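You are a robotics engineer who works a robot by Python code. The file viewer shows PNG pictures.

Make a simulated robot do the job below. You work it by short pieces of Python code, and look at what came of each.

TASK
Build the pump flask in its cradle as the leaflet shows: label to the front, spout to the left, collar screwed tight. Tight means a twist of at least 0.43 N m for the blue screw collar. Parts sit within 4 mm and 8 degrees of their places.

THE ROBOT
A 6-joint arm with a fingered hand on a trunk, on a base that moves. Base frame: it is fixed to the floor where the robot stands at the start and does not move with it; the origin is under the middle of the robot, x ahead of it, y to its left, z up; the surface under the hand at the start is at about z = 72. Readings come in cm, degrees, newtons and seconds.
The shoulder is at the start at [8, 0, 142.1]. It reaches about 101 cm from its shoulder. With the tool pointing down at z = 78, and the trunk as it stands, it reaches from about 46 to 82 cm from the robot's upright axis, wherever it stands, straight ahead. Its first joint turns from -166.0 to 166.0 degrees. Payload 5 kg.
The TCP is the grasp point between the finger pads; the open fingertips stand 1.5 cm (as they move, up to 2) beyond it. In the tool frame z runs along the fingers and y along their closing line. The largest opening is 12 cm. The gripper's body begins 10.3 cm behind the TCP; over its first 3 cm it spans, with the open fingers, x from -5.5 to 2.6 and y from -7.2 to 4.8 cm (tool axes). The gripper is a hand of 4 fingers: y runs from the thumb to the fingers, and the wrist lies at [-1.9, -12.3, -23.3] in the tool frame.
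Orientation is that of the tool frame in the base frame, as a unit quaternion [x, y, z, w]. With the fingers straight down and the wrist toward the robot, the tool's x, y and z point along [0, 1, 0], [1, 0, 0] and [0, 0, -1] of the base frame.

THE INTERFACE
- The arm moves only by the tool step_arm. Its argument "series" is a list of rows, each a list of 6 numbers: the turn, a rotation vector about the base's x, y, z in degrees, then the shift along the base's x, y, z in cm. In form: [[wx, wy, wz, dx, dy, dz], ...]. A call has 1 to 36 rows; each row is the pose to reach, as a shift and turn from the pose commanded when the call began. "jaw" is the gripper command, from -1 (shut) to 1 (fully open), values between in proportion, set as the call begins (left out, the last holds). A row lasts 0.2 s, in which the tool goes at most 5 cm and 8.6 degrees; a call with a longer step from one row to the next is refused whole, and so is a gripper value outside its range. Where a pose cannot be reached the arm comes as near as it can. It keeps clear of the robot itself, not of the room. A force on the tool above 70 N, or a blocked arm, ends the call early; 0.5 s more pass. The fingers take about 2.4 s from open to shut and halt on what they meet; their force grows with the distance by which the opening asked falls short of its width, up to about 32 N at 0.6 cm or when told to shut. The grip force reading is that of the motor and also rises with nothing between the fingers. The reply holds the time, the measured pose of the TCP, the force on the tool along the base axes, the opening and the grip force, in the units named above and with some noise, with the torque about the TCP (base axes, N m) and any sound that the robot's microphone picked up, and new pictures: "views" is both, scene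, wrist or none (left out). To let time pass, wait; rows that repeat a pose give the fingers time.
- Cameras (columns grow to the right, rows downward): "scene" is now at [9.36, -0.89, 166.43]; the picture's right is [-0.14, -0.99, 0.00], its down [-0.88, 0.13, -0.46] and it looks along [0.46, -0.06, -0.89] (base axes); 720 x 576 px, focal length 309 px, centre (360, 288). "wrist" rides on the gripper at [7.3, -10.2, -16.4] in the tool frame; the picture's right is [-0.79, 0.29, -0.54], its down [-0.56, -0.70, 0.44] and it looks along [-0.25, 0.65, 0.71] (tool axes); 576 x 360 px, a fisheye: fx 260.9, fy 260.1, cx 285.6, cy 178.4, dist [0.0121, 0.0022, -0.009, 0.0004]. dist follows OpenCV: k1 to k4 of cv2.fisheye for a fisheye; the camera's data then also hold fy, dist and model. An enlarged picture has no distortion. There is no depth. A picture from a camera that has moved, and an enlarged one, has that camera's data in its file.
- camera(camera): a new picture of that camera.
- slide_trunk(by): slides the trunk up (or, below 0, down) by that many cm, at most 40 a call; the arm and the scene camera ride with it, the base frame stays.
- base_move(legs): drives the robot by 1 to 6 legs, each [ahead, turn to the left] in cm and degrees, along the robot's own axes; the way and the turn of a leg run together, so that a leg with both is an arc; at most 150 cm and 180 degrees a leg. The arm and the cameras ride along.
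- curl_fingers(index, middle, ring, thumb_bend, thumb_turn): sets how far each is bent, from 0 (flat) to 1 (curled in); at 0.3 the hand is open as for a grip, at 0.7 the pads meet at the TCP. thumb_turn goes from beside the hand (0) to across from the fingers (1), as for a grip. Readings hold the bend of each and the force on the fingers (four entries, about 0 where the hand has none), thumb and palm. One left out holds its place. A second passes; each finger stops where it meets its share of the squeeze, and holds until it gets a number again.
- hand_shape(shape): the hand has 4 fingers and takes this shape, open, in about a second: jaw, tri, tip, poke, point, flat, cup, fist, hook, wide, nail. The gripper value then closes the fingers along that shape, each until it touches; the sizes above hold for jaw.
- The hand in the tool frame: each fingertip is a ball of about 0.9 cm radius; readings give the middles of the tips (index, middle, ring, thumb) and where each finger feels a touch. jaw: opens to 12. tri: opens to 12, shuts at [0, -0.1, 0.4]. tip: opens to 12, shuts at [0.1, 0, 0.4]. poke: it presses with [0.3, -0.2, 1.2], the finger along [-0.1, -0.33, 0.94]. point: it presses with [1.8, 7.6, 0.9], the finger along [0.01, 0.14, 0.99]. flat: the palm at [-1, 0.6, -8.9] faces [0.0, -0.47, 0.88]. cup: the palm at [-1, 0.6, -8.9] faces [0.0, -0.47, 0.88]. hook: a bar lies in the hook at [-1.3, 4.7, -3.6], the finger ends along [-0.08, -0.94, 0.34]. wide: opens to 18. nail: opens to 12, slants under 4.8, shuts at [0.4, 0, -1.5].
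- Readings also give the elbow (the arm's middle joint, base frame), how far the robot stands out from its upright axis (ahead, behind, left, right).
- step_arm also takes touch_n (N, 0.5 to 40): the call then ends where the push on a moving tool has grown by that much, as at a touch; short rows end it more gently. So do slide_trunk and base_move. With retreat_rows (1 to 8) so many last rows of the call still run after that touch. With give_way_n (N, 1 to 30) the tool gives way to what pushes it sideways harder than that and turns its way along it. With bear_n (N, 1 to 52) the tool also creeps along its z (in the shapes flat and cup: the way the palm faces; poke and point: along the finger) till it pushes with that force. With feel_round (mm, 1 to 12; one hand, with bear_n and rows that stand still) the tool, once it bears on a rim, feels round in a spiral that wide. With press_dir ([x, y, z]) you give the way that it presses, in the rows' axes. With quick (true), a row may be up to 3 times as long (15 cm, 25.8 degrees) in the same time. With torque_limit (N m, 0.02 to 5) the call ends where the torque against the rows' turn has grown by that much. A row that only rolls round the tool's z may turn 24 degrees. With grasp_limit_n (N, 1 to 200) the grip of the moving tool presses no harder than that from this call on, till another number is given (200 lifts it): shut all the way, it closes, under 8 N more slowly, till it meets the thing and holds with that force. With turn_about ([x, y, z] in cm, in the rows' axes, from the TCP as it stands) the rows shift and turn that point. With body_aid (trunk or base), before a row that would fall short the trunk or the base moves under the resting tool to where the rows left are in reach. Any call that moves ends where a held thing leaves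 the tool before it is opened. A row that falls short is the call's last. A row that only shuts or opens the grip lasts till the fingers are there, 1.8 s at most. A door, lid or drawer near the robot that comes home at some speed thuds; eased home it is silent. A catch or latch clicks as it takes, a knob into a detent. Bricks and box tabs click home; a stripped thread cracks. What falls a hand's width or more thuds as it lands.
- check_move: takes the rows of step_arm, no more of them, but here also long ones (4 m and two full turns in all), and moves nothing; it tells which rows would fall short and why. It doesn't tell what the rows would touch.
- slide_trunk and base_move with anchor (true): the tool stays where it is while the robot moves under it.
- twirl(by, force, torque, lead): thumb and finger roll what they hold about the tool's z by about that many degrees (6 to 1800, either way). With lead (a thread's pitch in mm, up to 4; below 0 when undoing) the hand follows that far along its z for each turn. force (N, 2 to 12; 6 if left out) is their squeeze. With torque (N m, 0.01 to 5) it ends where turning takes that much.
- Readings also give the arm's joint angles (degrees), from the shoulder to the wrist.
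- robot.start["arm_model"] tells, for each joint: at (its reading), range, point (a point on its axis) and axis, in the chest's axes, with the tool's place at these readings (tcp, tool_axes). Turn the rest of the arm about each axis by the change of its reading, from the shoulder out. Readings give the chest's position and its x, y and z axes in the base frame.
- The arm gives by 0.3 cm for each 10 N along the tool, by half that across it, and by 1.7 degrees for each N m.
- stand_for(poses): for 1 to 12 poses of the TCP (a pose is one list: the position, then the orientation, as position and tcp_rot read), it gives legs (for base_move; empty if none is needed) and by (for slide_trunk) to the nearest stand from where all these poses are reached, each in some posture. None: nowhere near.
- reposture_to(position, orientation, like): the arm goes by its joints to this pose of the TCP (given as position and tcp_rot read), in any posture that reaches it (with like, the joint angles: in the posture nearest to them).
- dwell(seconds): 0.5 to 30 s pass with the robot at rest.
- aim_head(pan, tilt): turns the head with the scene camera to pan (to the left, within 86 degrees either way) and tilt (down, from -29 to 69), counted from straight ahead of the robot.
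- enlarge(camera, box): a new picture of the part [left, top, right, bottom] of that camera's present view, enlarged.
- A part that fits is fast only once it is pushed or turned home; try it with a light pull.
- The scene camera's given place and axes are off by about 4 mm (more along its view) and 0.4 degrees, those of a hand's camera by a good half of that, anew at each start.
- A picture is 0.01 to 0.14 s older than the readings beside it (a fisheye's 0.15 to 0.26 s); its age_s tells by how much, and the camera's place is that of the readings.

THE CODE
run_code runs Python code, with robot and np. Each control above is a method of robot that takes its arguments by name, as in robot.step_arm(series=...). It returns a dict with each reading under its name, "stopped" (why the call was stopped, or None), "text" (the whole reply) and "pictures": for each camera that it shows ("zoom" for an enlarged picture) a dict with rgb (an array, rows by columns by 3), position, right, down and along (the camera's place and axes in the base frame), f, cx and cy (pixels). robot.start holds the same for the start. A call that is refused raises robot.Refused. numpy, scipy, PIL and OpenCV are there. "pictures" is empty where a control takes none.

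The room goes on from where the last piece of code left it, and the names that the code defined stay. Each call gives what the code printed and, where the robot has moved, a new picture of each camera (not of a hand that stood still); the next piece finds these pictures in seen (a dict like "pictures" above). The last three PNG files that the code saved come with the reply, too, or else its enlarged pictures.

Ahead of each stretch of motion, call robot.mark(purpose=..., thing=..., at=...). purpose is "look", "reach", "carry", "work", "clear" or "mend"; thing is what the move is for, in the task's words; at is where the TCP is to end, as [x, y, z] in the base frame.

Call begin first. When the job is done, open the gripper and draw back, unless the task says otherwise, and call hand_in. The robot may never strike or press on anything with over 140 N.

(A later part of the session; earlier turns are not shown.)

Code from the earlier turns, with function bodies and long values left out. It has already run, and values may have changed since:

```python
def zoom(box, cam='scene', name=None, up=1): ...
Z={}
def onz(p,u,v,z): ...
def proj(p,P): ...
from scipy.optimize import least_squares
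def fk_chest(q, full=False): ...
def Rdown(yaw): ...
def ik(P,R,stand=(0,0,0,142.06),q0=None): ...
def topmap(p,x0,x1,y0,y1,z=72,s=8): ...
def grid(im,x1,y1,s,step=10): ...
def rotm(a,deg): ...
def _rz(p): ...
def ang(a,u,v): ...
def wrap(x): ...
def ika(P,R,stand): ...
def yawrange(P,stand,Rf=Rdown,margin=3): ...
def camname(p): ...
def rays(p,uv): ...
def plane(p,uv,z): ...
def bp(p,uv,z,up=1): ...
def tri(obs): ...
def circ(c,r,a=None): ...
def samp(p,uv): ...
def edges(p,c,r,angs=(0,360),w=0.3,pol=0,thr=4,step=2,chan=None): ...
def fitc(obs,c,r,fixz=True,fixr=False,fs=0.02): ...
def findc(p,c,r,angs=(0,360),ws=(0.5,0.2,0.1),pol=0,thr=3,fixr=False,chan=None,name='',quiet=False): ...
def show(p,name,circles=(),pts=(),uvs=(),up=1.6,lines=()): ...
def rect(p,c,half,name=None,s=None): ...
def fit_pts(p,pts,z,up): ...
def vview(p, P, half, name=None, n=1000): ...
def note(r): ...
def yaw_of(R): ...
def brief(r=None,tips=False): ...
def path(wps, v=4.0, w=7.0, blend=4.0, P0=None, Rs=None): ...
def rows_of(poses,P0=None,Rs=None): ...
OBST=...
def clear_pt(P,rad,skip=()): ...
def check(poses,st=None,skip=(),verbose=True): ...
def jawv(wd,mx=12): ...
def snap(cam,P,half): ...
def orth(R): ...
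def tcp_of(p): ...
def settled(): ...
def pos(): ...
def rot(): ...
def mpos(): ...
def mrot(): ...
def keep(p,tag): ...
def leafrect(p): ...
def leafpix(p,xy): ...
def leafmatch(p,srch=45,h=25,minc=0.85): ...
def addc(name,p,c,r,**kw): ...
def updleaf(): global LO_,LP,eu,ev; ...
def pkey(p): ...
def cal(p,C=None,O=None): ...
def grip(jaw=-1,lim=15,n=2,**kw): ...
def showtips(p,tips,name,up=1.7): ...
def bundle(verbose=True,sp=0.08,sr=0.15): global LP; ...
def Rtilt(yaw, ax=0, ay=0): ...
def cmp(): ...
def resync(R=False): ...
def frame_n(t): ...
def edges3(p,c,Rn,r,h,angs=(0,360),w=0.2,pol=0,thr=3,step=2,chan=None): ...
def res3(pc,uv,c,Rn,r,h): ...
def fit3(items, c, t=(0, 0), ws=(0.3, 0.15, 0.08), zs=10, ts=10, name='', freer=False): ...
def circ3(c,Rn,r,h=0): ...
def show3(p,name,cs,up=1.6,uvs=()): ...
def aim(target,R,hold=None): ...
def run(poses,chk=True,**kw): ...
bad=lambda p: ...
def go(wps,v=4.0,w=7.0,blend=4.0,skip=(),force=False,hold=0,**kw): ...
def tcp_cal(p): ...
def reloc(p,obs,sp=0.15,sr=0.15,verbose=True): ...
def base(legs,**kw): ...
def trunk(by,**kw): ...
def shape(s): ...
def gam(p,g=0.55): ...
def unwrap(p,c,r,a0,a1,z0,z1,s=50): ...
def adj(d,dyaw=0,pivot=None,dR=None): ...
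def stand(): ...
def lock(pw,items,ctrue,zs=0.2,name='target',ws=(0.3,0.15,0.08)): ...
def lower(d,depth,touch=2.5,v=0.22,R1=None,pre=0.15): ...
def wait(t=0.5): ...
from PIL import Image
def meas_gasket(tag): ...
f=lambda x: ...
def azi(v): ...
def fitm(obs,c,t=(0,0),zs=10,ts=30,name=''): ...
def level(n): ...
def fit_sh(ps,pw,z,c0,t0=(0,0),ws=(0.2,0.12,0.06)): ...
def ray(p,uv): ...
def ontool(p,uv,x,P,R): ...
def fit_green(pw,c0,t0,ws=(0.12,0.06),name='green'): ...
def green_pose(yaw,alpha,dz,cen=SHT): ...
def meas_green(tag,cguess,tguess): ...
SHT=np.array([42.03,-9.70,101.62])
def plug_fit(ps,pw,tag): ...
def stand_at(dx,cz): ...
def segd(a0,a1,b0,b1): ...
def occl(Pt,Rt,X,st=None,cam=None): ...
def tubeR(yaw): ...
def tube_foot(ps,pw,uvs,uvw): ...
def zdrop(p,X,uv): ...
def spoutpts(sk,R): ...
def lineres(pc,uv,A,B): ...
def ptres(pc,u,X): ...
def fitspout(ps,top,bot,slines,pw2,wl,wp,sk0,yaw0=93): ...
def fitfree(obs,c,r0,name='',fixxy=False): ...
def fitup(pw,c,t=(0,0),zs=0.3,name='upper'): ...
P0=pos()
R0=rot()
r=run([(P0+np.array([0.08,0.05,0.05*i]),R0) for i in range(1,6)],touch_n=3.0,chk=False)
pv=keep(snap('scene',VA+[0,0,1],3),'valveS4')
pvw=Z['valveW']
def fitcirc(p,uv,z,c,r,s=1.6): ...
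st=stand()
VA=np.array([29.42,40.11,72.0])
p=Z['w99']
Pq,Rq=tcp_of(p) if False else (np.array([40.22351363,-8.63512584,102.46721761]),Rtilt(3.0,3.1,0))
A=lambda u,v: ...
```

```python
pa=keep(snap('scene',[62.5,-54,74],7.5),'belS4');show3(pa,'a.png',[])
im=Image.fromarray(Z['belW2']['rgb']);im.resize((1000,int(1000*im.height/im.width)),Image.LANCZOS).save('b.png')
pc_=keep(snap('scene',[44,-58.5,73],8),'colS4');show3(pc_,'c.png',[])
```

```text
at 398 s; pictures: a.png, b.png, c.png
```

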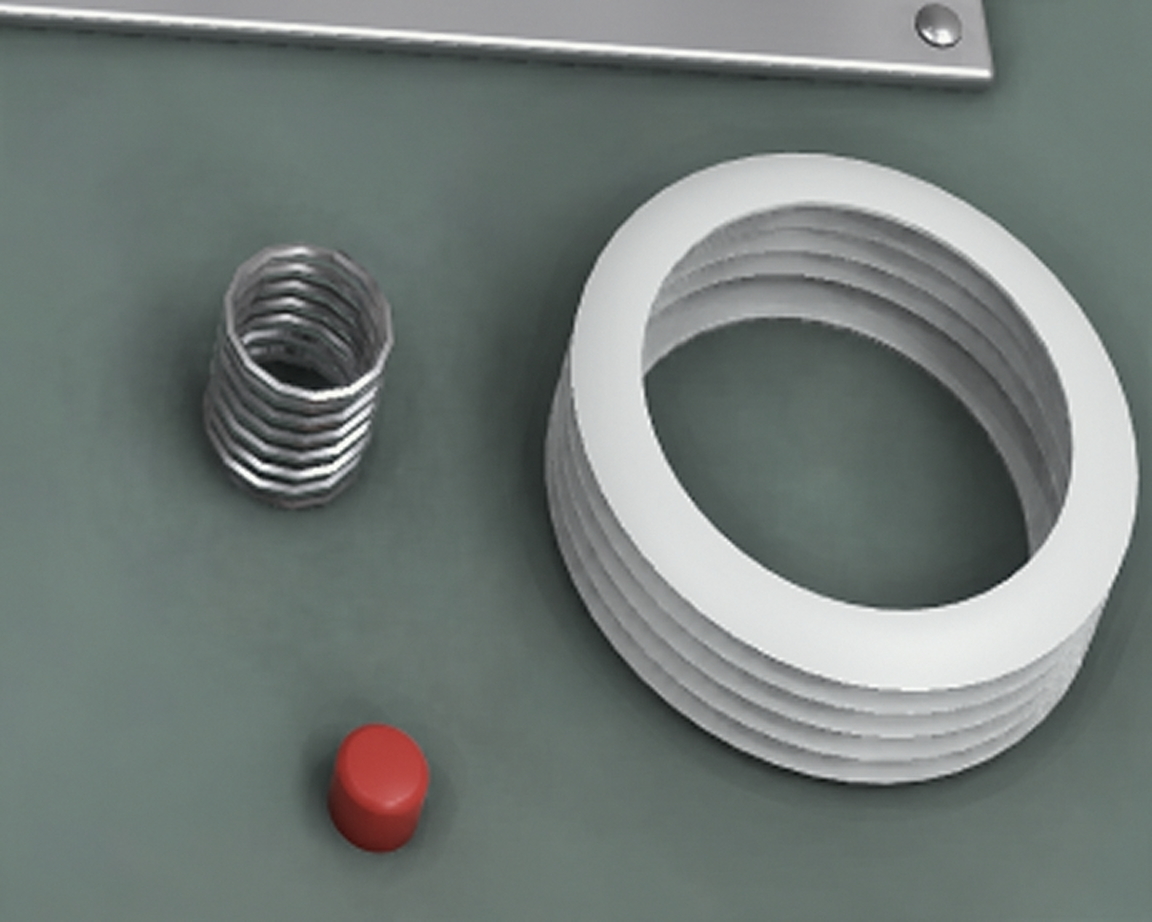

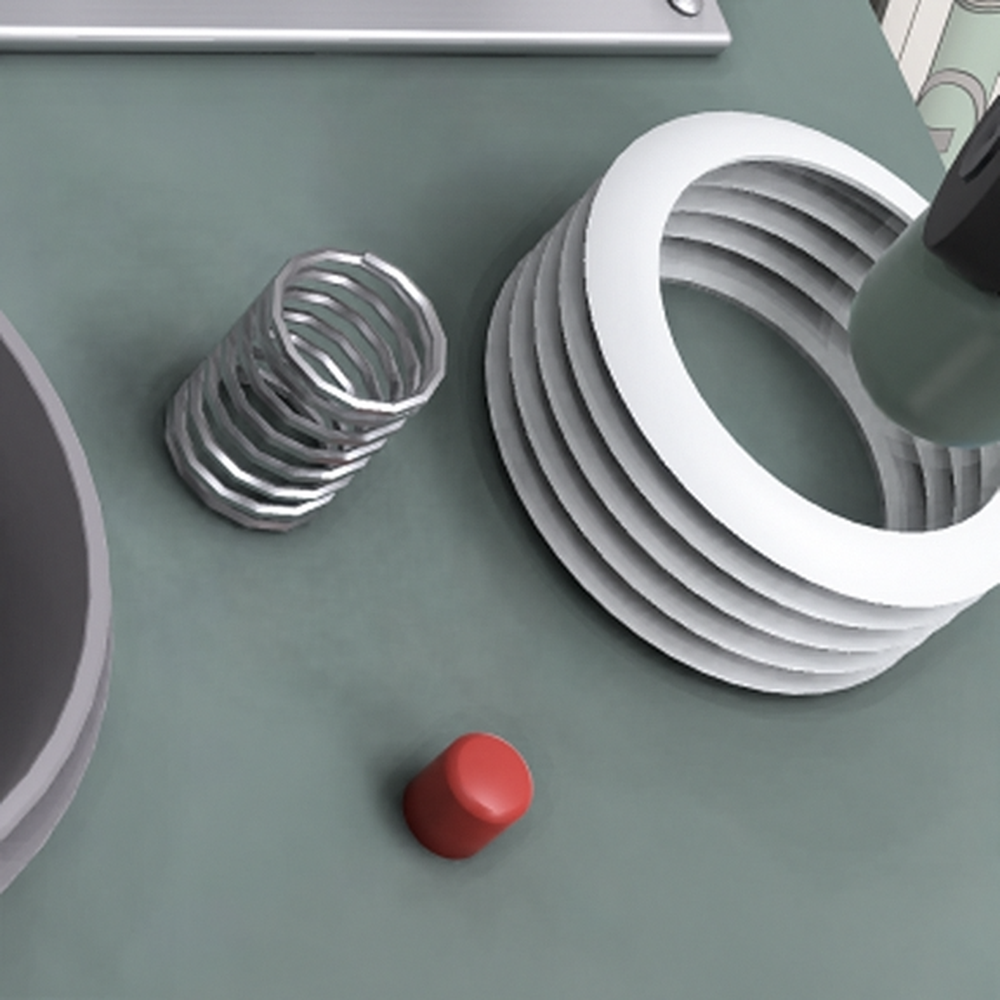

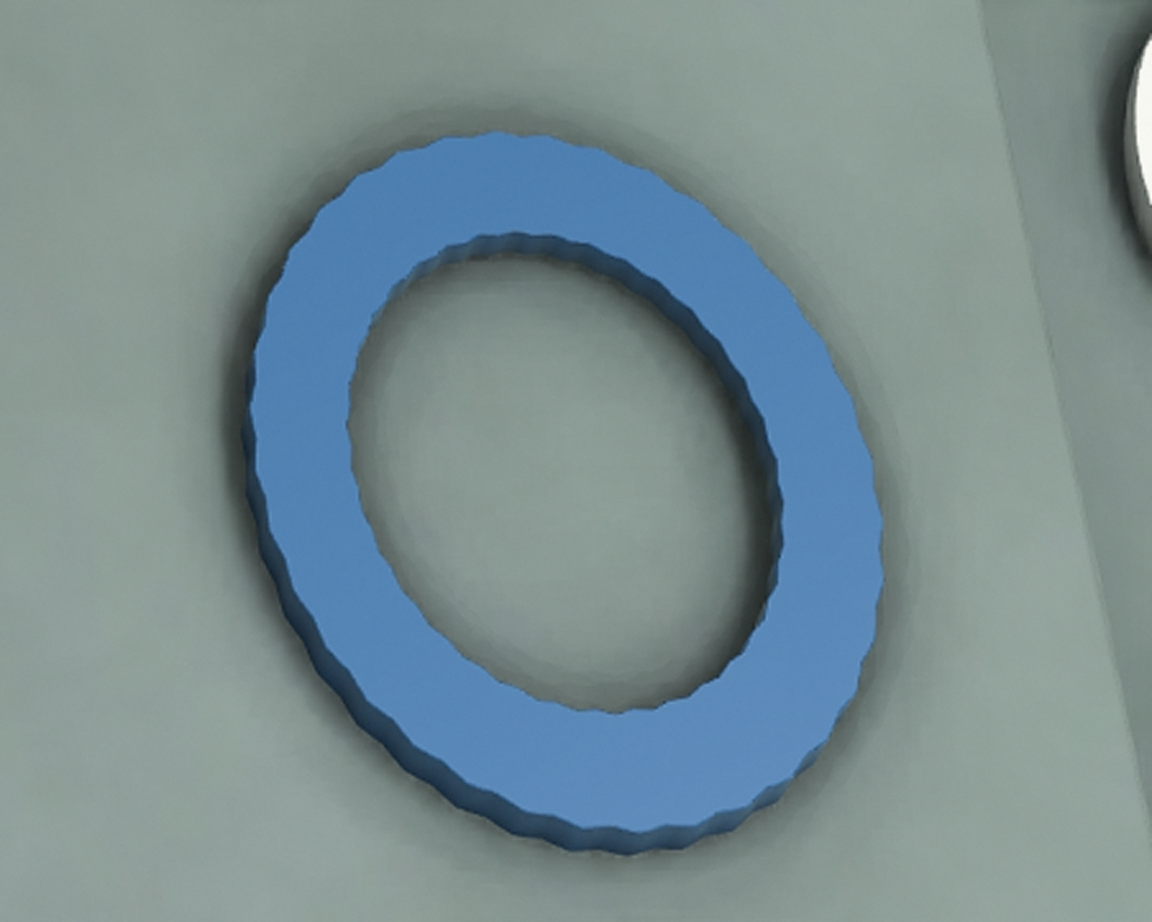

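```python
OBST.pop('upper');OBST.pop('spout');OBST['stack']=('cyl',42.05,-9.68,6.6,107.2);OBST['spoutbar']=('cyl',41.4,-2,2.0,100.7)
resync();P0=pos();R0=rot()
robot.mark(purpose='clear',thing='upper housing',at=[float(P0[0]),float(P0[1]),112.0])
Rv=Rtilt(58,5,0);Pv=np.array([VA[0],VA[1],73.85])-Rv@np.array([0.1,0,0.42]);print(Pv)
r=run([(P0,R0)]*2+path([(P0+[0,0,2.5],R0)],v=1.5),jaw=jawv(15.5,18),grasp_limit_n=200,chk=False);brief(r)
robot.mark(purpose='reach',thing='valve',at=Pv.round(2).tolist())
ps_=path([(P0+[0,0,7.5],R0),(np.array([37,15,115]),Rtilt(18,2.5,0)),(Pv+[0,0,35+6],Rv)],v=4.2,w=7.5,blend=4)
print(check(ps_));s2=list(stand());s2[3]-=35;print(check([(Pv+[0,0,6],Rv),(Pv,Rv)],st=s2))
r=run(ps_);brief(r)
ps=keep(snap('scene',SHT+[0,0,3],9),'s106')
shape('tip')
trunk(-35)
pw=keep(snap('wrist',VA+[0,0,1],4),'w107');ps2=keep(snap('scene',VA+[0,0,3],8),'s107')
UT=SHT+[0,0,5.5]
show3(ps,'a.png',[circ(UT,5.62),circ(UT-[0,0,4.75],0.96)]);show3(pw,'b.png',[circ(VA,0.9),circ(VA+[0,0,2.15],0.6)]);show3(ps2,'c.png',[circ(VA,0.9),circ(VA+[0,0,2.15],0.6)])
```

```text
[29.4854069  40.02596492 74.26840177]
t400.9 p[42.35, -9.09, 107.0] yaw-22.2 zax[-0.8 -0. ] F[-0.7, -0.2, 0.4] T[0.03, 0.02, -0.01] w15.49 gf0.1 ff[0.1, 0.0, 0.0, 0.0, 0.1, 0.0] stop=None
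   > joints allow a turn about the tool's z of: [20.0, -140.0]
n 16 joint margin (np.float64(17.1), 1, [-29.0, 14.0, 0.0, 113.0, -25.0, -98.0, 34.0]) arm clear (np.float64(8.0), 0, 'palm', 'stack') open-finger clear (np.float64(0.2), 0, 'stack')
True
n 2 joint margin (np.float64(45.2), 1, [-53.0, 49.0, 0.0, 47.0, 8.0, -55.0, -14.0]) arm clear (np.float64(8.6), 1, 'palm', 'table') open-finger clear (999,)
True
t404.6 p[29.49, 39.99, 115.24] yaw58.3 zax[1.8 3.4] F[-0.3, -0.3, 0.6] T[0.01, 0.01, -0.01] w15.49 gf0.0 ff[0.1, 0.0, 0.0, 0.1, 0.1, 0.1] stop=None
   > joints allow a turn about the tool's z of: [50.0, -50.0]
t405.5 p[29.48, 39.98, 115.2] yaw58.3 zax[1.8 3.4] F[0.1, -1.1, 0.6] T[0.02, -0.02, 0.0] w11.68 gf0.0 ff[0.0, 0.0, 0.0, 0.0, 0.1, 0.1] stop=None
   tips [[0.07, 6.66, 0.38], [-1.22, -0.29, -4.97], [-3.41, -0.78, -6.03], [0.06, -6.96, 0.25]] bend [0.31, 0.9, 0.92, 0.26, 0.95]
t410.2 p[29.6, 40.1, 80.35] yaw58.3 zax[1.9 3.5] F[0.6, 0.2, -0.5] T[0.02, 0.0, 0.03] w11.53 gf0.1 ff[0.0, 0.0, 0.1, 0.0, 0.1, 0.1] stop=None
chest [-8.66, -37.94, 120.95]
at 410 s; pictures: scene, wrist, a.png, b.png, c.png
```

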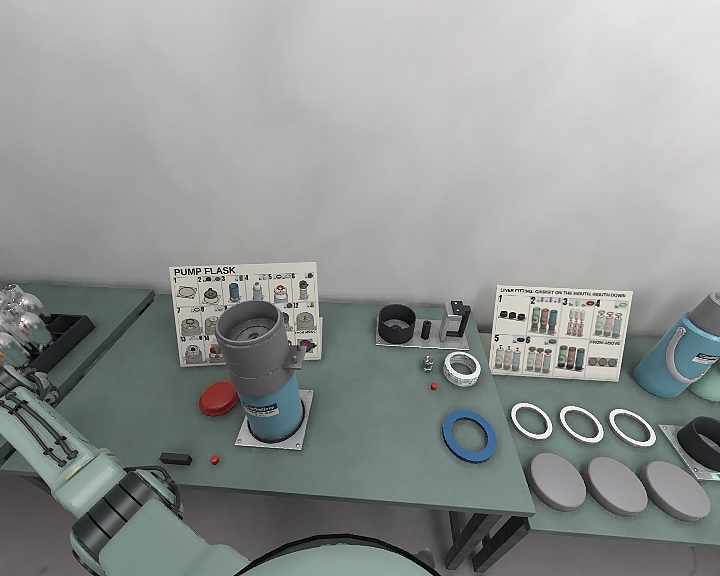

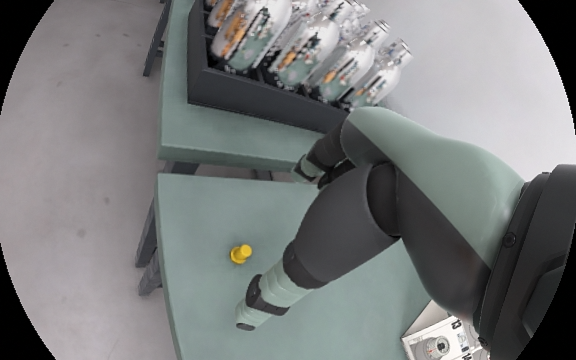

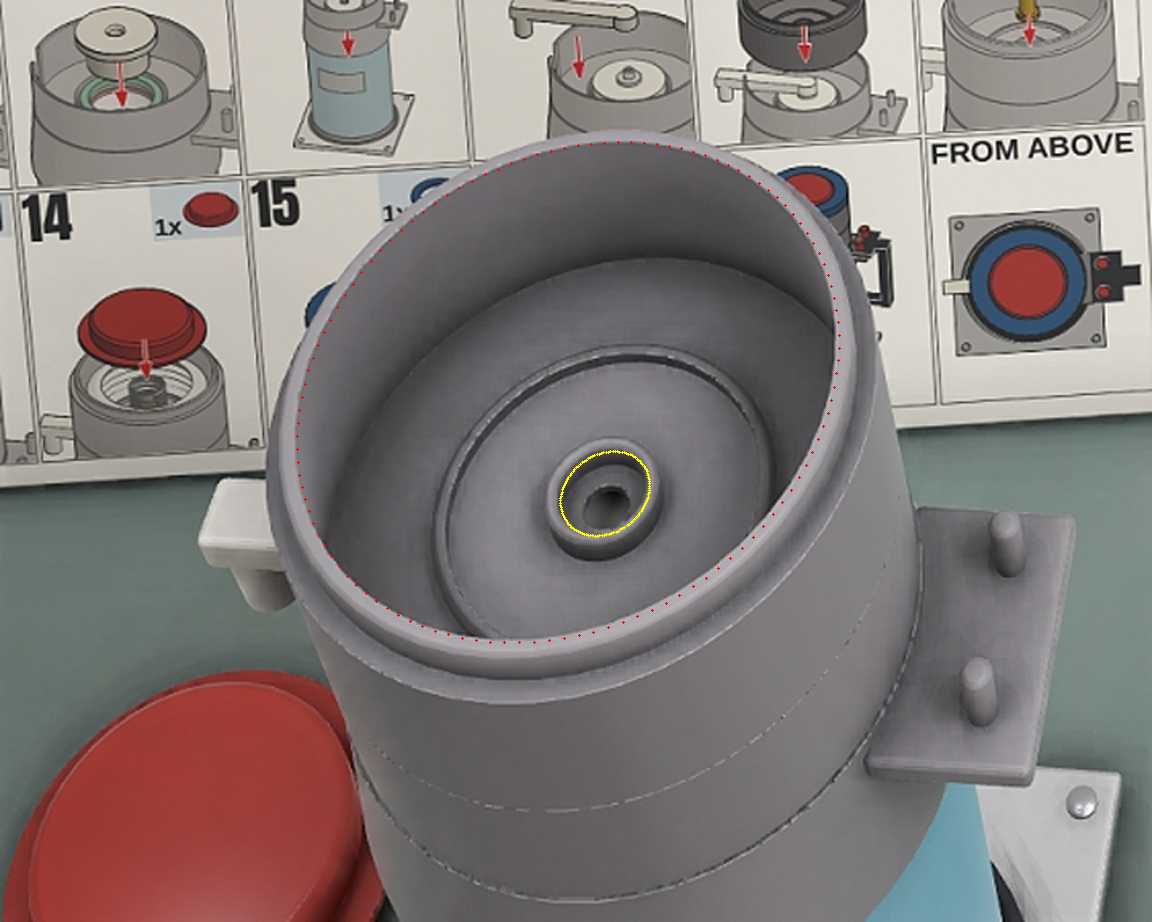

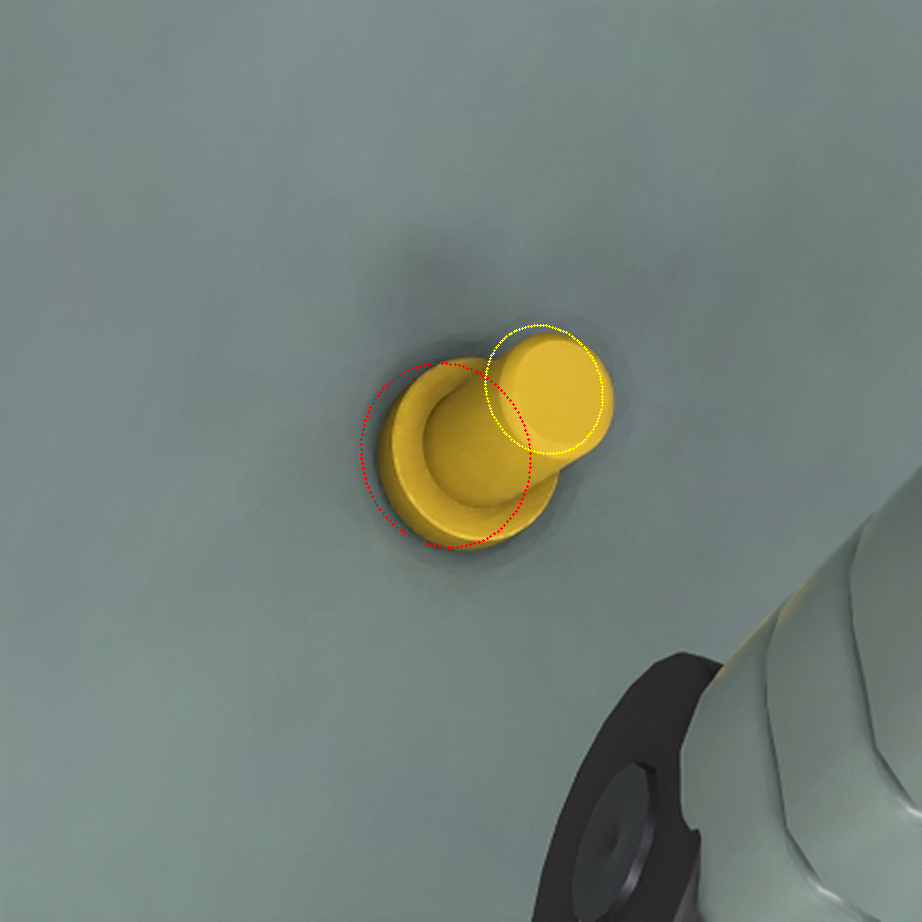

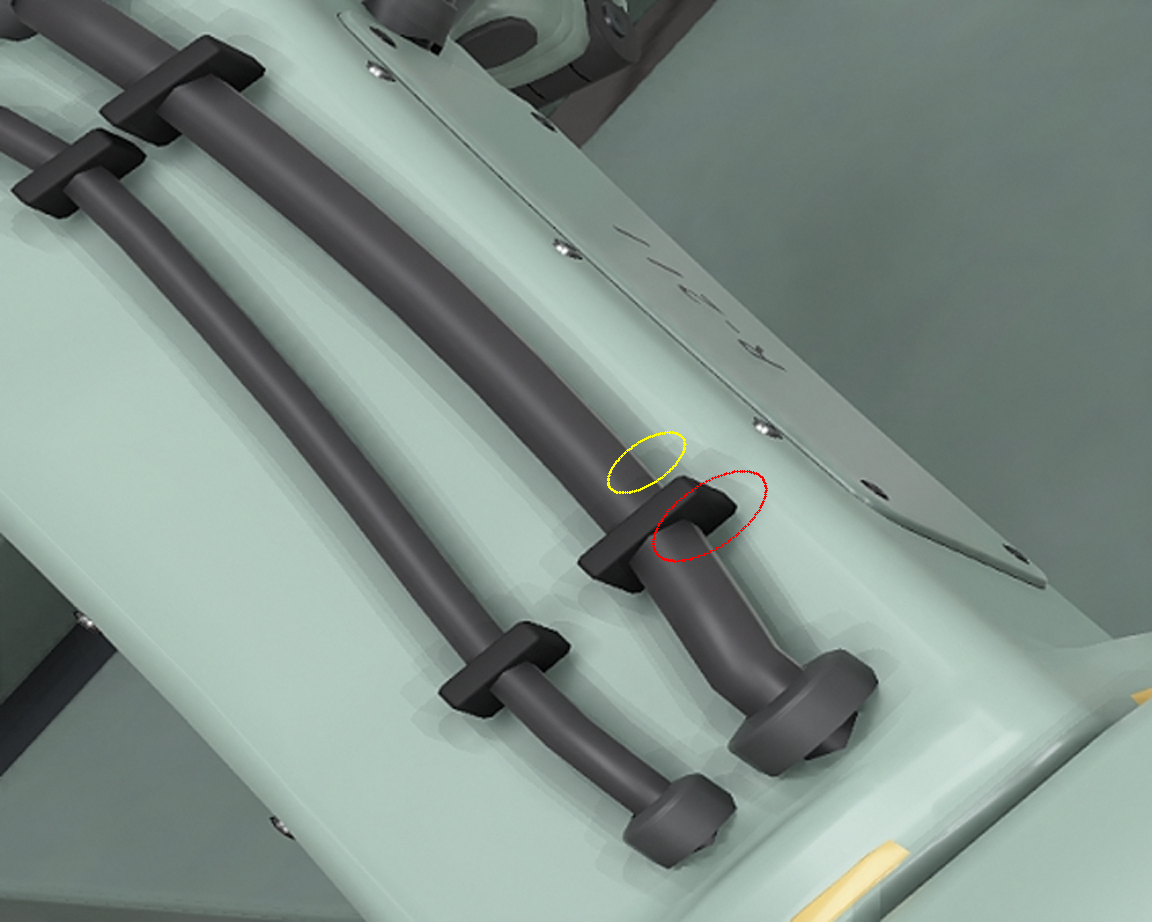

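```python
psl=keep(snap('scene',SHT+[0,-1,1],10),'s107b')
cU,_,E=fit3([(Z['s106'],5.62,0,(0,360),1),(psl,5.62,0,(0,360),1)],UT,ws=(0.25,0.12,0.08),ts=0.05,name='housing top',freer=True)
cC,_,E=fit3([(Z['s106'],0.98,0,(0,360),1)],[cU[0],cU[1],cU[2]-4.75],ws=(0.12,0.08),ts=0.05,zs=0.005,name='cup',freer=True)
a=fitcirc(pw,[(378,455),(390,500),(420,533),(465,550),(510,538)],72.0,VA,0.9);b=fitcirc(pw,[(497,390),(515,350),(550,334),(590,350),(613,400),(598,440),(560,460),(515,438)],74.12,VA,0.6);print(a,b)
P1,R1=settled();print(P1,R1.round(3))
vc=np.r_[(a[:2]+b[:2])/2,73.85];Pv=vc-Rv@np.array([0.07,0,0.42]);print(Pv)
resync()
r=go([(Pv+[0,0,2.0],Rv),(Pv,Rv)],v=1.2,blend=0.5,jaw=jawv(2.4),hold=3);brief(r,True)
P1,R1=settled();print(P1)
pw=keep(snap('wrist',VA+[0,0,1.5],4),'w108');tips=np.array(r['fingertips'])
show3(pw,'b.png',[circ(np.r_[vc[:2],72],0.9),circ(np.r_[vc[:2],74.12],0.6),P1+tips@R1.T]);show3(psl,'a.png',[circ(cU,5.62),circ(SHT,6.33)])
```

```text
housing top c [ 41.977  -9.687 107.287] tilt(rx,ry) [-0.06  0.11] dr -0.034 n 359 [180, 180] rms 0.012
cup c [ 41.994  -9.657 102.537] tilt(rx,ry) [ 0. -0.] dr -0.002 n 175 [180] rms 0.012
[29.608 40.092  0.919] [29.537 40.046  0.589]
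[29.65968267 39.76450099 80.30029703] [[-0.85   0.525  0.032]
 [ 0.526  0.848  0.06 ]
 [ 0.004  0.068 -0.998]]
[29.61246545 40.0008625  74.26840177]
n 8 joint margin (np.float64(44.8), 7, [-53.0, 49.0, 0.0, 47.0, 8.0, -55.0, -14.0]) arm clear (np.float64(8.6), 7, 'palm', 'table') open-finger clear (999,)
t412.8 p[29.43, 40.12, 74.09] yaw57.8 zax[2.8 4. ] F[0.4, 0.3, 0.3] T[0.01, -0.01, 0.01] w2.2 gf0.0 ff[0.1, 0.0, 0.0, 0.0, 0.0, 0.0] stop=None
   > mean force: [0.29, 0.17, -0.15]
   > joints allow a turn about the tool's z of: [40.0, -40.0]
t412.8 p[29.43, 40.12, 74.09] yaw57.8 zax[2.8 4. ] F[0.4, 0.3, 0.3] T[0.01, -0.01, 0.01] w2.2 gf0.0 ff[0.1, 0.0, 0.0, 0.0, 0.0, 0.0] stop=None
   tips [[0.05, 2.04, 0.42], [-1.22, -0.4, -5.61], [-3.29, -0.76, -6.59], [-0.03, -2.07, 0.32]] bend [0.62, 0.93, 0.95, 0.62, 1.0]
   > mean force: [0.29, 0.17, -0.15]
   > joints allow a turn about the tool's z of: [40.0, -40.0]
[29.61263949 39.77741928 74.27667641]
at 413 s; pictures: scene, wrist, b.png, a.png
```

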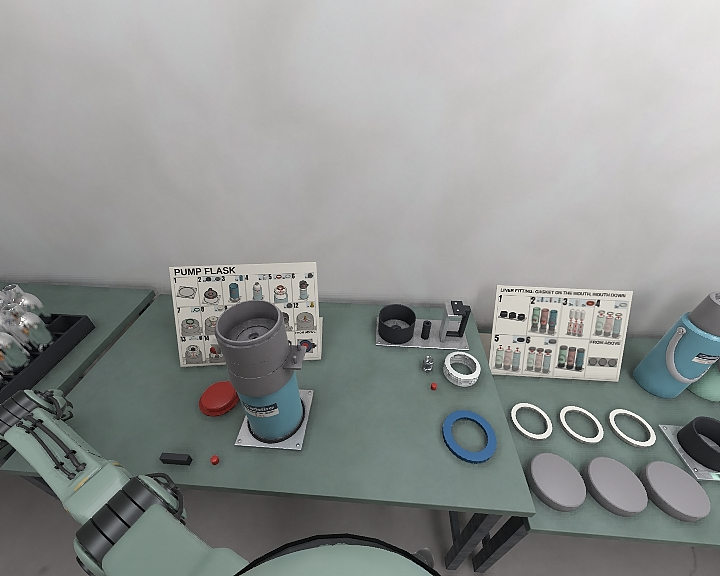

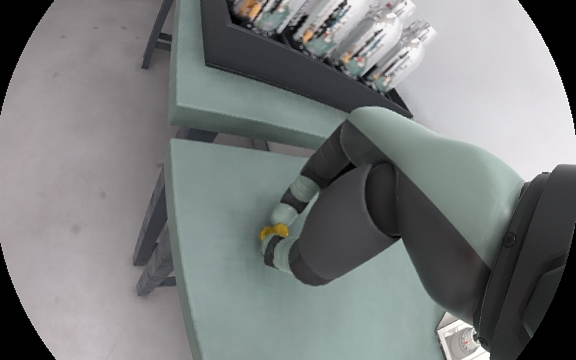

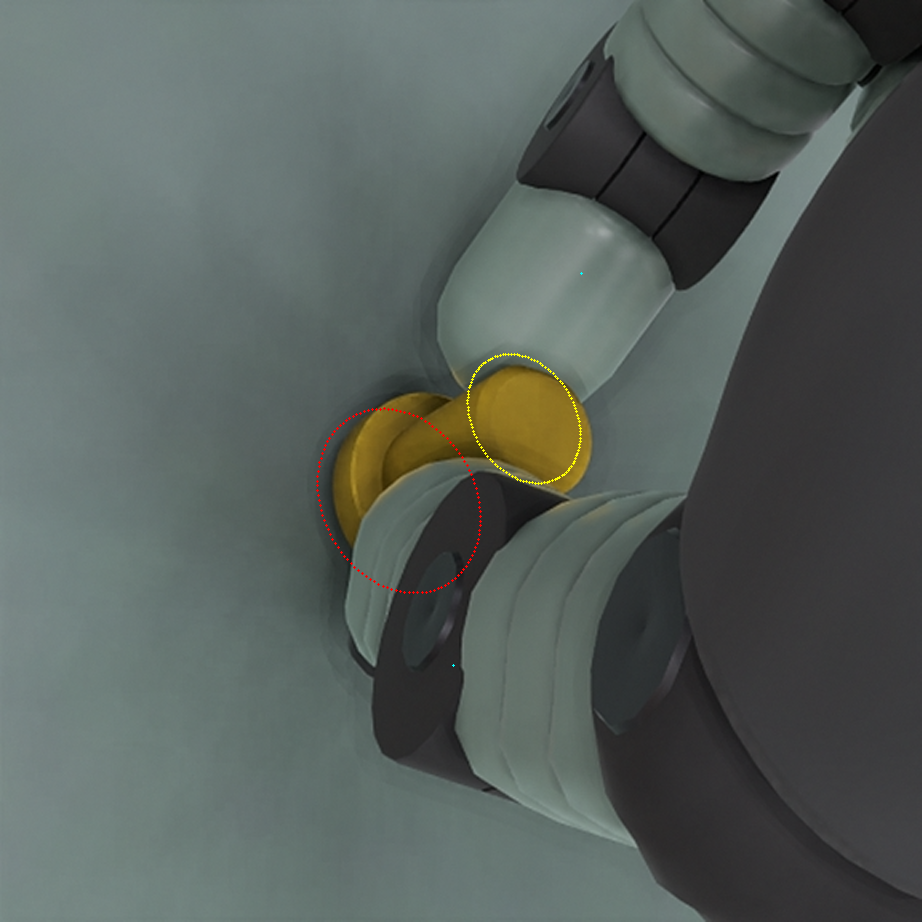

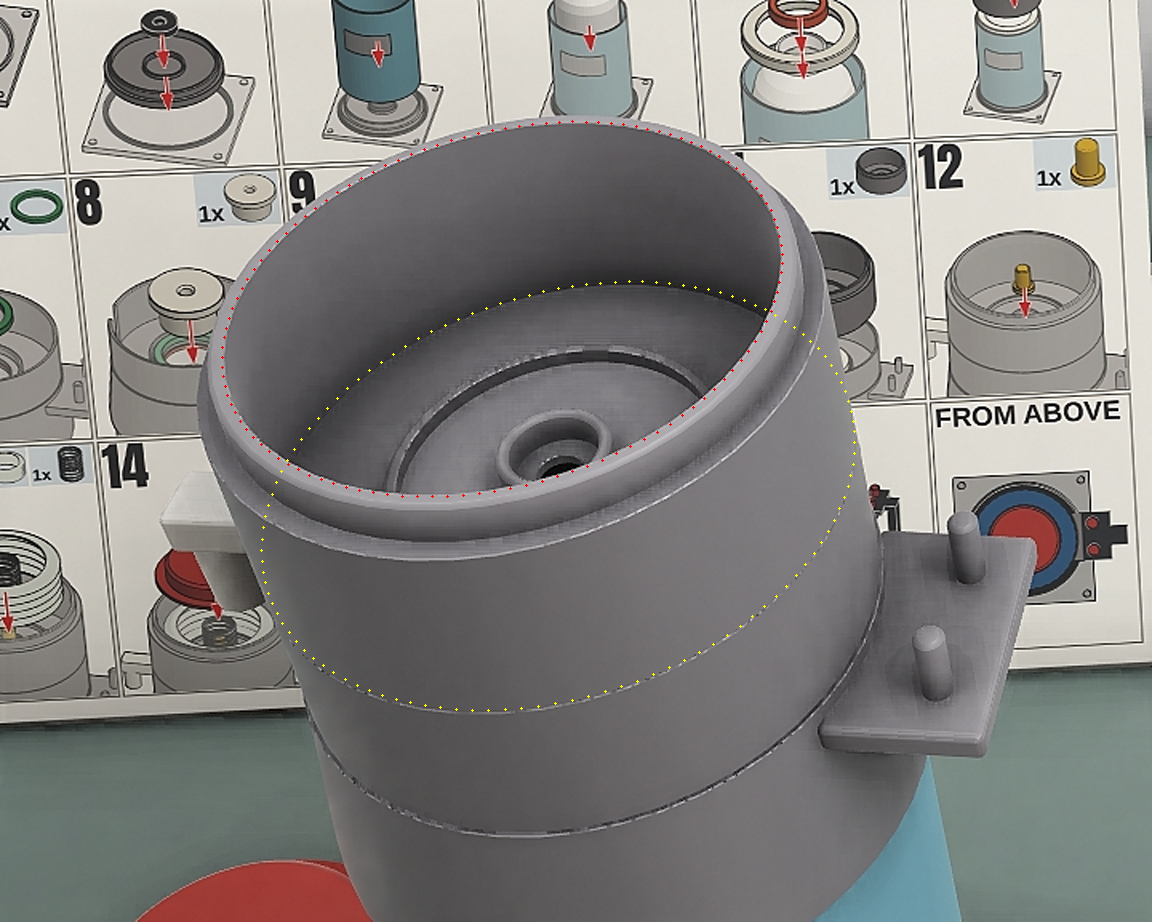

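```python
q=robot.camera(camera='wrist');print(q['text'])
P1,R1=settled();print(P1,R1.round(3))
def ball(p,X,r=0.9):
    pc=cal(p);a=X-pc['position'];a/=np.linalg.norm(a);e1=np.cross(a,[0,0.01,1]);e1/=np.linalg.norm(e1);e2=np.cross(a,e1)
    t=np.linspace(0,6.28,60)[:,None];return X+r*(np.cos(t)*e1+np.sin(t)*e2)
pw=keep(snap('wrist',VA+[0,0,1.5],4),'w108b')
show3(pw,'b.png',[circ(np.r_[vc[:2],72],0.9),circ(np.r_[vc[:2],74.12],0.6)]+[ball(pw,P1+R1@t) for t in tips[[0,3]]])
Pq,Rq=np.array([40.22351363,-8.63512584,102.46721761]),Rtilt(3.0,3.1,0)
show3(Z['w99'],'a.png',[ball(Z['w99'],Pq+Rq@np.array(t)) for t in [[1.03,1.92,0.51],[-1.03,1.91,0.51],[-0.04,-2.02,0.31]]])
```

```text
taken
[29.61263949 39.77741928 74.27667641] [[-0.846  0.531  0.049]
 [ 0.533  0.843  0.068]
 [-0.006  0.084 -0.996]]
at 413 s; pictures: b.png, a.png
```

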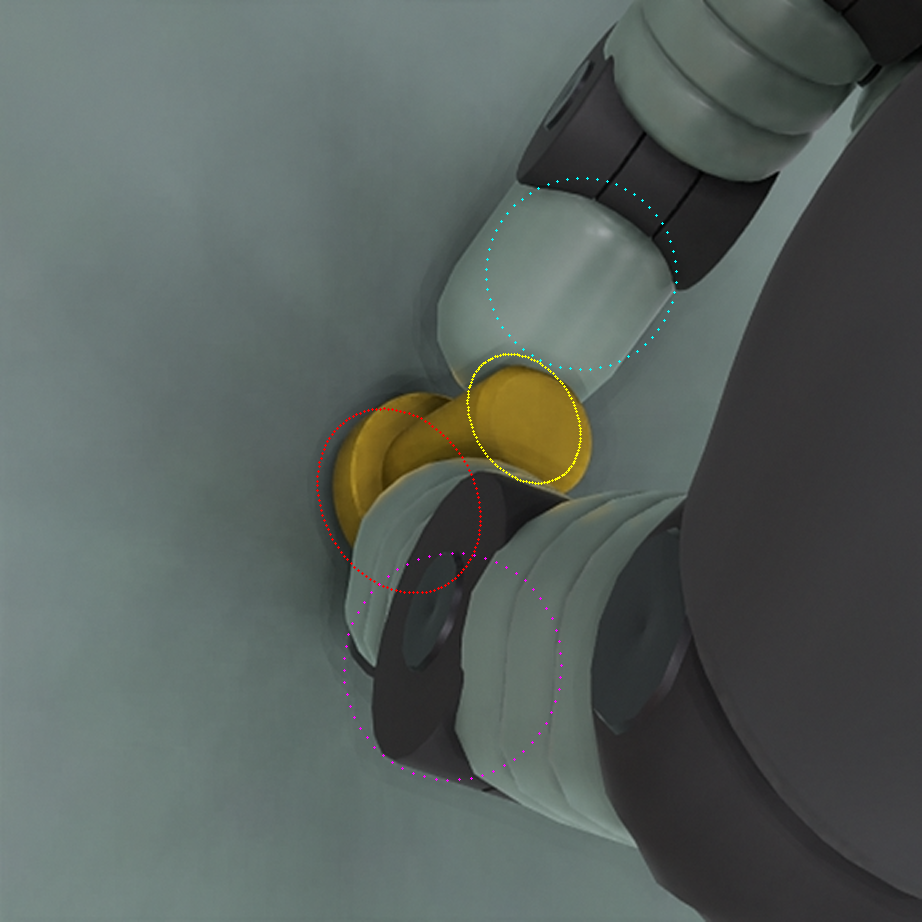

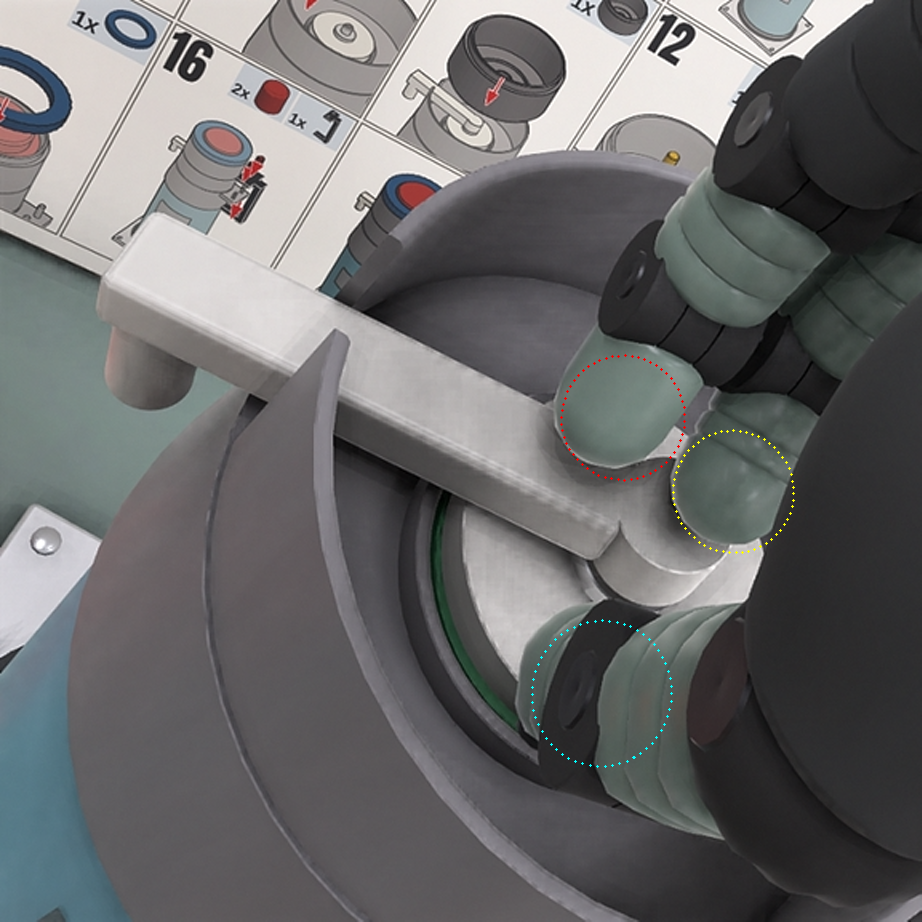

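```python
r=wait(0.5);brief(r,True);tips=np.array(r['fingertips']);P1,R1=settled()
pw=keep(snap('wrist',VA+[0,0,1.5],4),'w108c')
show3(pw,'b.png',[circ(np.r_[vc[:2],72],0.9),circ(np.r_[vc[:2],74.12],0.6)]+[ball(pw,P1+R1@t) for t in tips[[0,3]]])
```

```text
t413.3 p[29.43, 40.12, 74.08] yaw57.8 zax[2.8 4. ] F[0.3, -0.4, 0.6] T[-0.01, 0.04, -0.03] w2.09 gf0.1 ff[0.0, 0.0, 0.1, 0.0, 0.0, 0.0] stop=None
   > mean force: [-0.07, -0.25, 0.03]
t413.3 p[29.43, 40.12, 74.08] yaw57.8 zax[2.8 4. ] F[0.3, -0.4, 0.6] T[-0.01, 0.04, -0.03] w2.09 gf0.1 ff[0.0, 0.0, 0.1, 0.0, 0.0, 0.0] stop=None
   tips [[0.05, 2.1, 0.4], [-1.18, -0.33, -5.5], [-3.29, -0.76, -6.59], [0.09, -2.37, 0.4]] bend [0.61, 0.93, 0.95, 0.63, 1.0]
   > mean force: [-0.07, -0.25, 0.03]
at 413 s; pictures: scene, wrist, b.png
```

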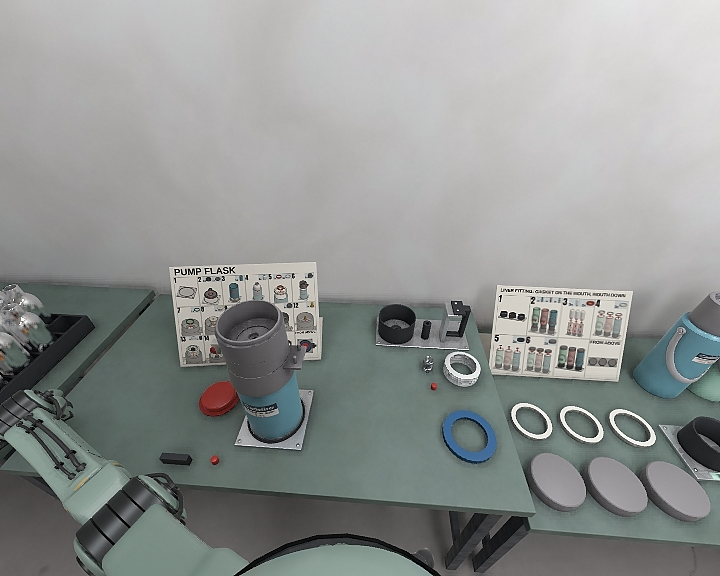

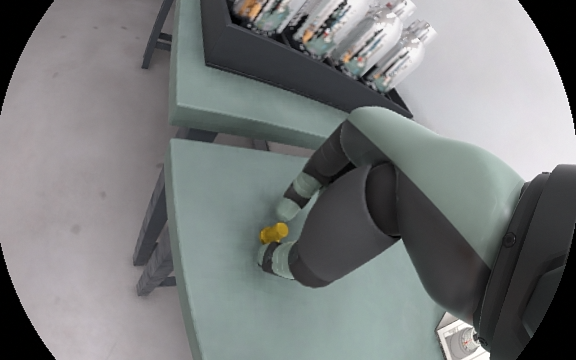

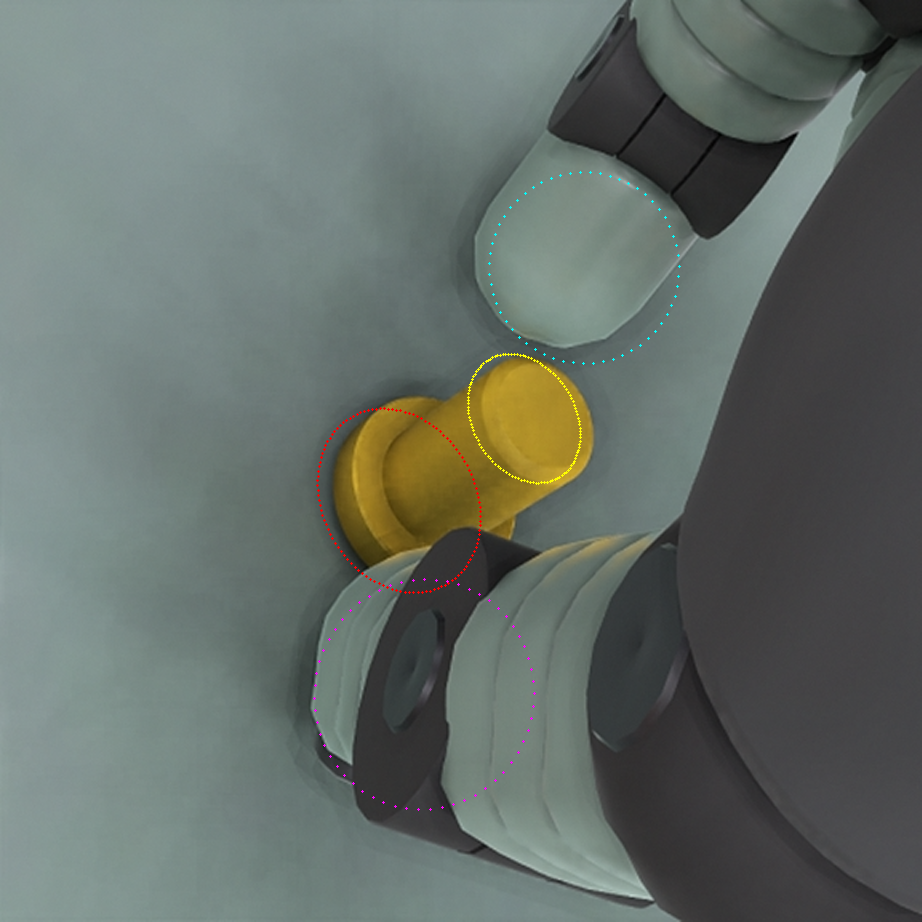

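```python
resync();R0=rot();dy=R0[:,1]*[1,1,0]*0.3
r=run(path([(pos()+dy,R0)],v=0.3)+[(pos()+dy,R0)],chk=False)
r=grip(-1,6,2);tips=np.array(r['fingertips']);P1,R1=settled();print(P1)
pw=keep(snap('wrist',VA+[0,0,1.5],4),'w109')
show3(pw,'b.png',[circ(np.r_[vc[:2],72],0.9),circ(np.r_[vc[:2],74.12],0.6)]+[ball(pw,P1+R1@t) for t in tips[[0,3]]])
```

```text
t415.4 p[29.6, 40.5, 74.11] yaw57.8 zax[2.8 4. ] F[0.2, 0.9, 0.8] T[0.05, 0.03, 0.02] w0.28 gf3.7 ff[4.0, 0.0, 0.0, 0.1, 3.7, 0.0] stop=None
   tips [[0.13, 1.16, 0.56], [-1.16, -0.48, -6.4], [-3.26, -0.8, -7.3], [0.05, -1.52, 0.35]] bend [0.67, 0.97, 0.99, 0.68, 1.0]
   > mean force: [-0.01, 0.08, 0.02]
   > touch: [[0.18, 0.48, 0.51], -, -, [0.02, -0.6, 0.52]]
   > joints allow a turn about the tool's z of: [30.0, -40.0]
[29.65277249 40.2311631  74.25010081]
at 415 s; pictures: scene, wrist, b.png
```

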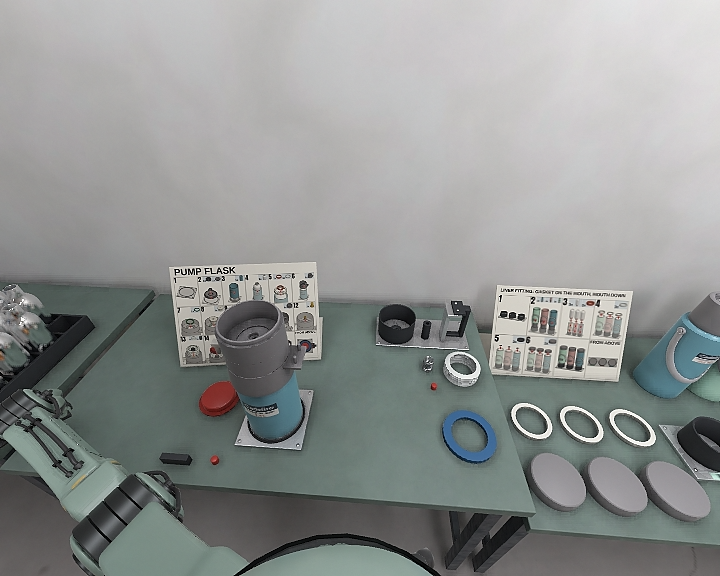

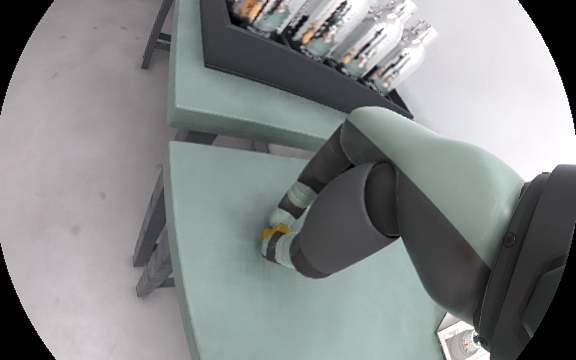

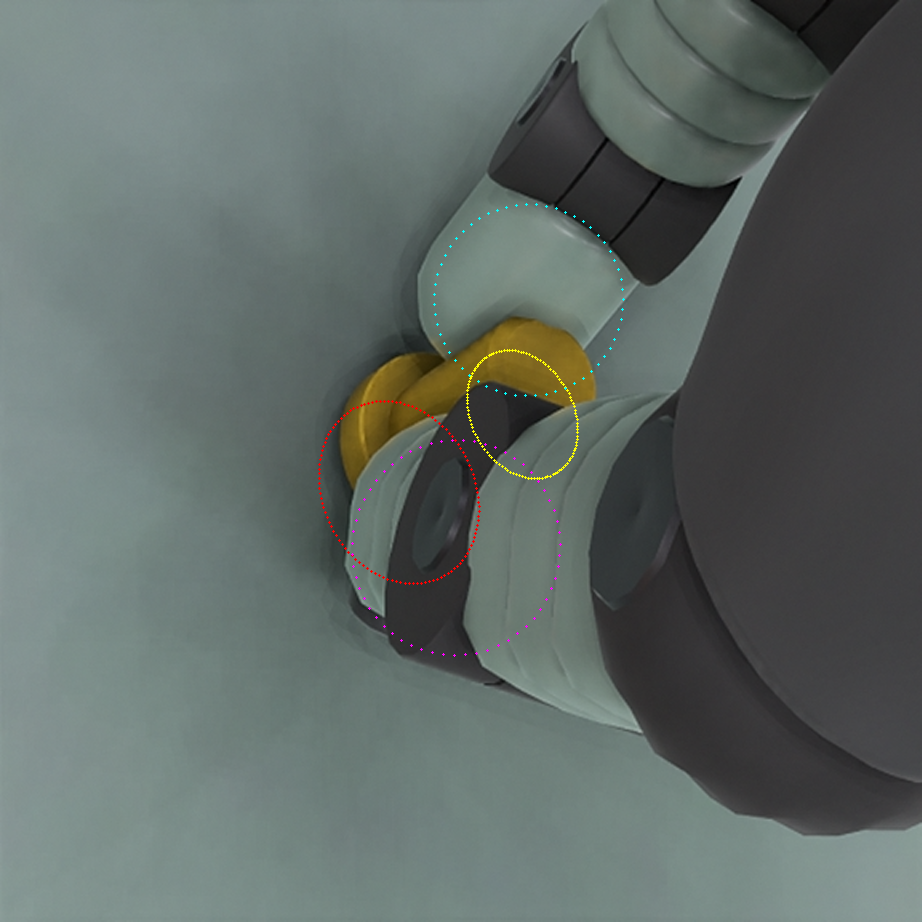

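```python
robot.mark(purpose='carry',thing='valve',at=[42.0,-9.65,104.4])
resync()
r=go([(pos()+[0,0,2.0],rot())],v=0.6,hold=3);brief(r,True);tips=np.array(r['fingertips']);P2,R2=settled();print(P2)
pw=keep(snap('wrist',VA+[0,0,3.5],4),'w110')
show3(pw,'b.png',[ball(pw,P2+R2@t) for t in tips[[0,3]]])
```

```text
n 6 joint margin (np.float64(30.9), 5, [-53.0, 49.0, 0.0, 49.0, -34.0, -84.0, 68.0]) arm clear (np.float64(8.8), 0, 'palm', 'table') open-finger clear (999,)
t417.4 p[29.7, 40.47, 76.28] yaw57.8 zax[2.8 4. ] F[0.3, -0.4, 0.1] T[-0.01, -0.01, -0.01] w0.23 gf2.9 ff[3.7, 0.0, 0.1, 0.0, 3.7, 0.0] stop=None
   > mean force: [-0.06, -0.14, 0.1]
   > touch: [[0.09, 0.47, 0.48], -, -, [0.02, -0.72, 0.4]]
   > joints allow a turn about the tool's z of: [40.0, -40.0]
t417.4 p[29.7, 40.47, 76.28] yaw57.8 zax[2.8 4. ] F[0.3, -0.4, 0.1] T[-0.01, -0.01, -0.01] w0.23 gf2.9 ff[3.7, 0.0, 0.1, 0.0, 3.7, 0.0] stop=None
   tips [[0.3, 0.97, 0.61], [-1.06, -0.45, -6.42], [-3.28, -0.71, -7.31], [0.05, -1.52, 0.35]] bend [0.67, 0.97, 0.99, 0.68, 1.0]
   > mean force: [-0.06, -0.14, 0.1]
   > touch: [[0.09, 0.47, 0.48], -, -, [0.02, -0.72, 0.4]]
   > joints allow a turn about the tool's z of: [40.0, -40.0]
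[29.7005621  40.04770542 76.35551744]
at 417 s; pictures: scene, wrist, b.png
```

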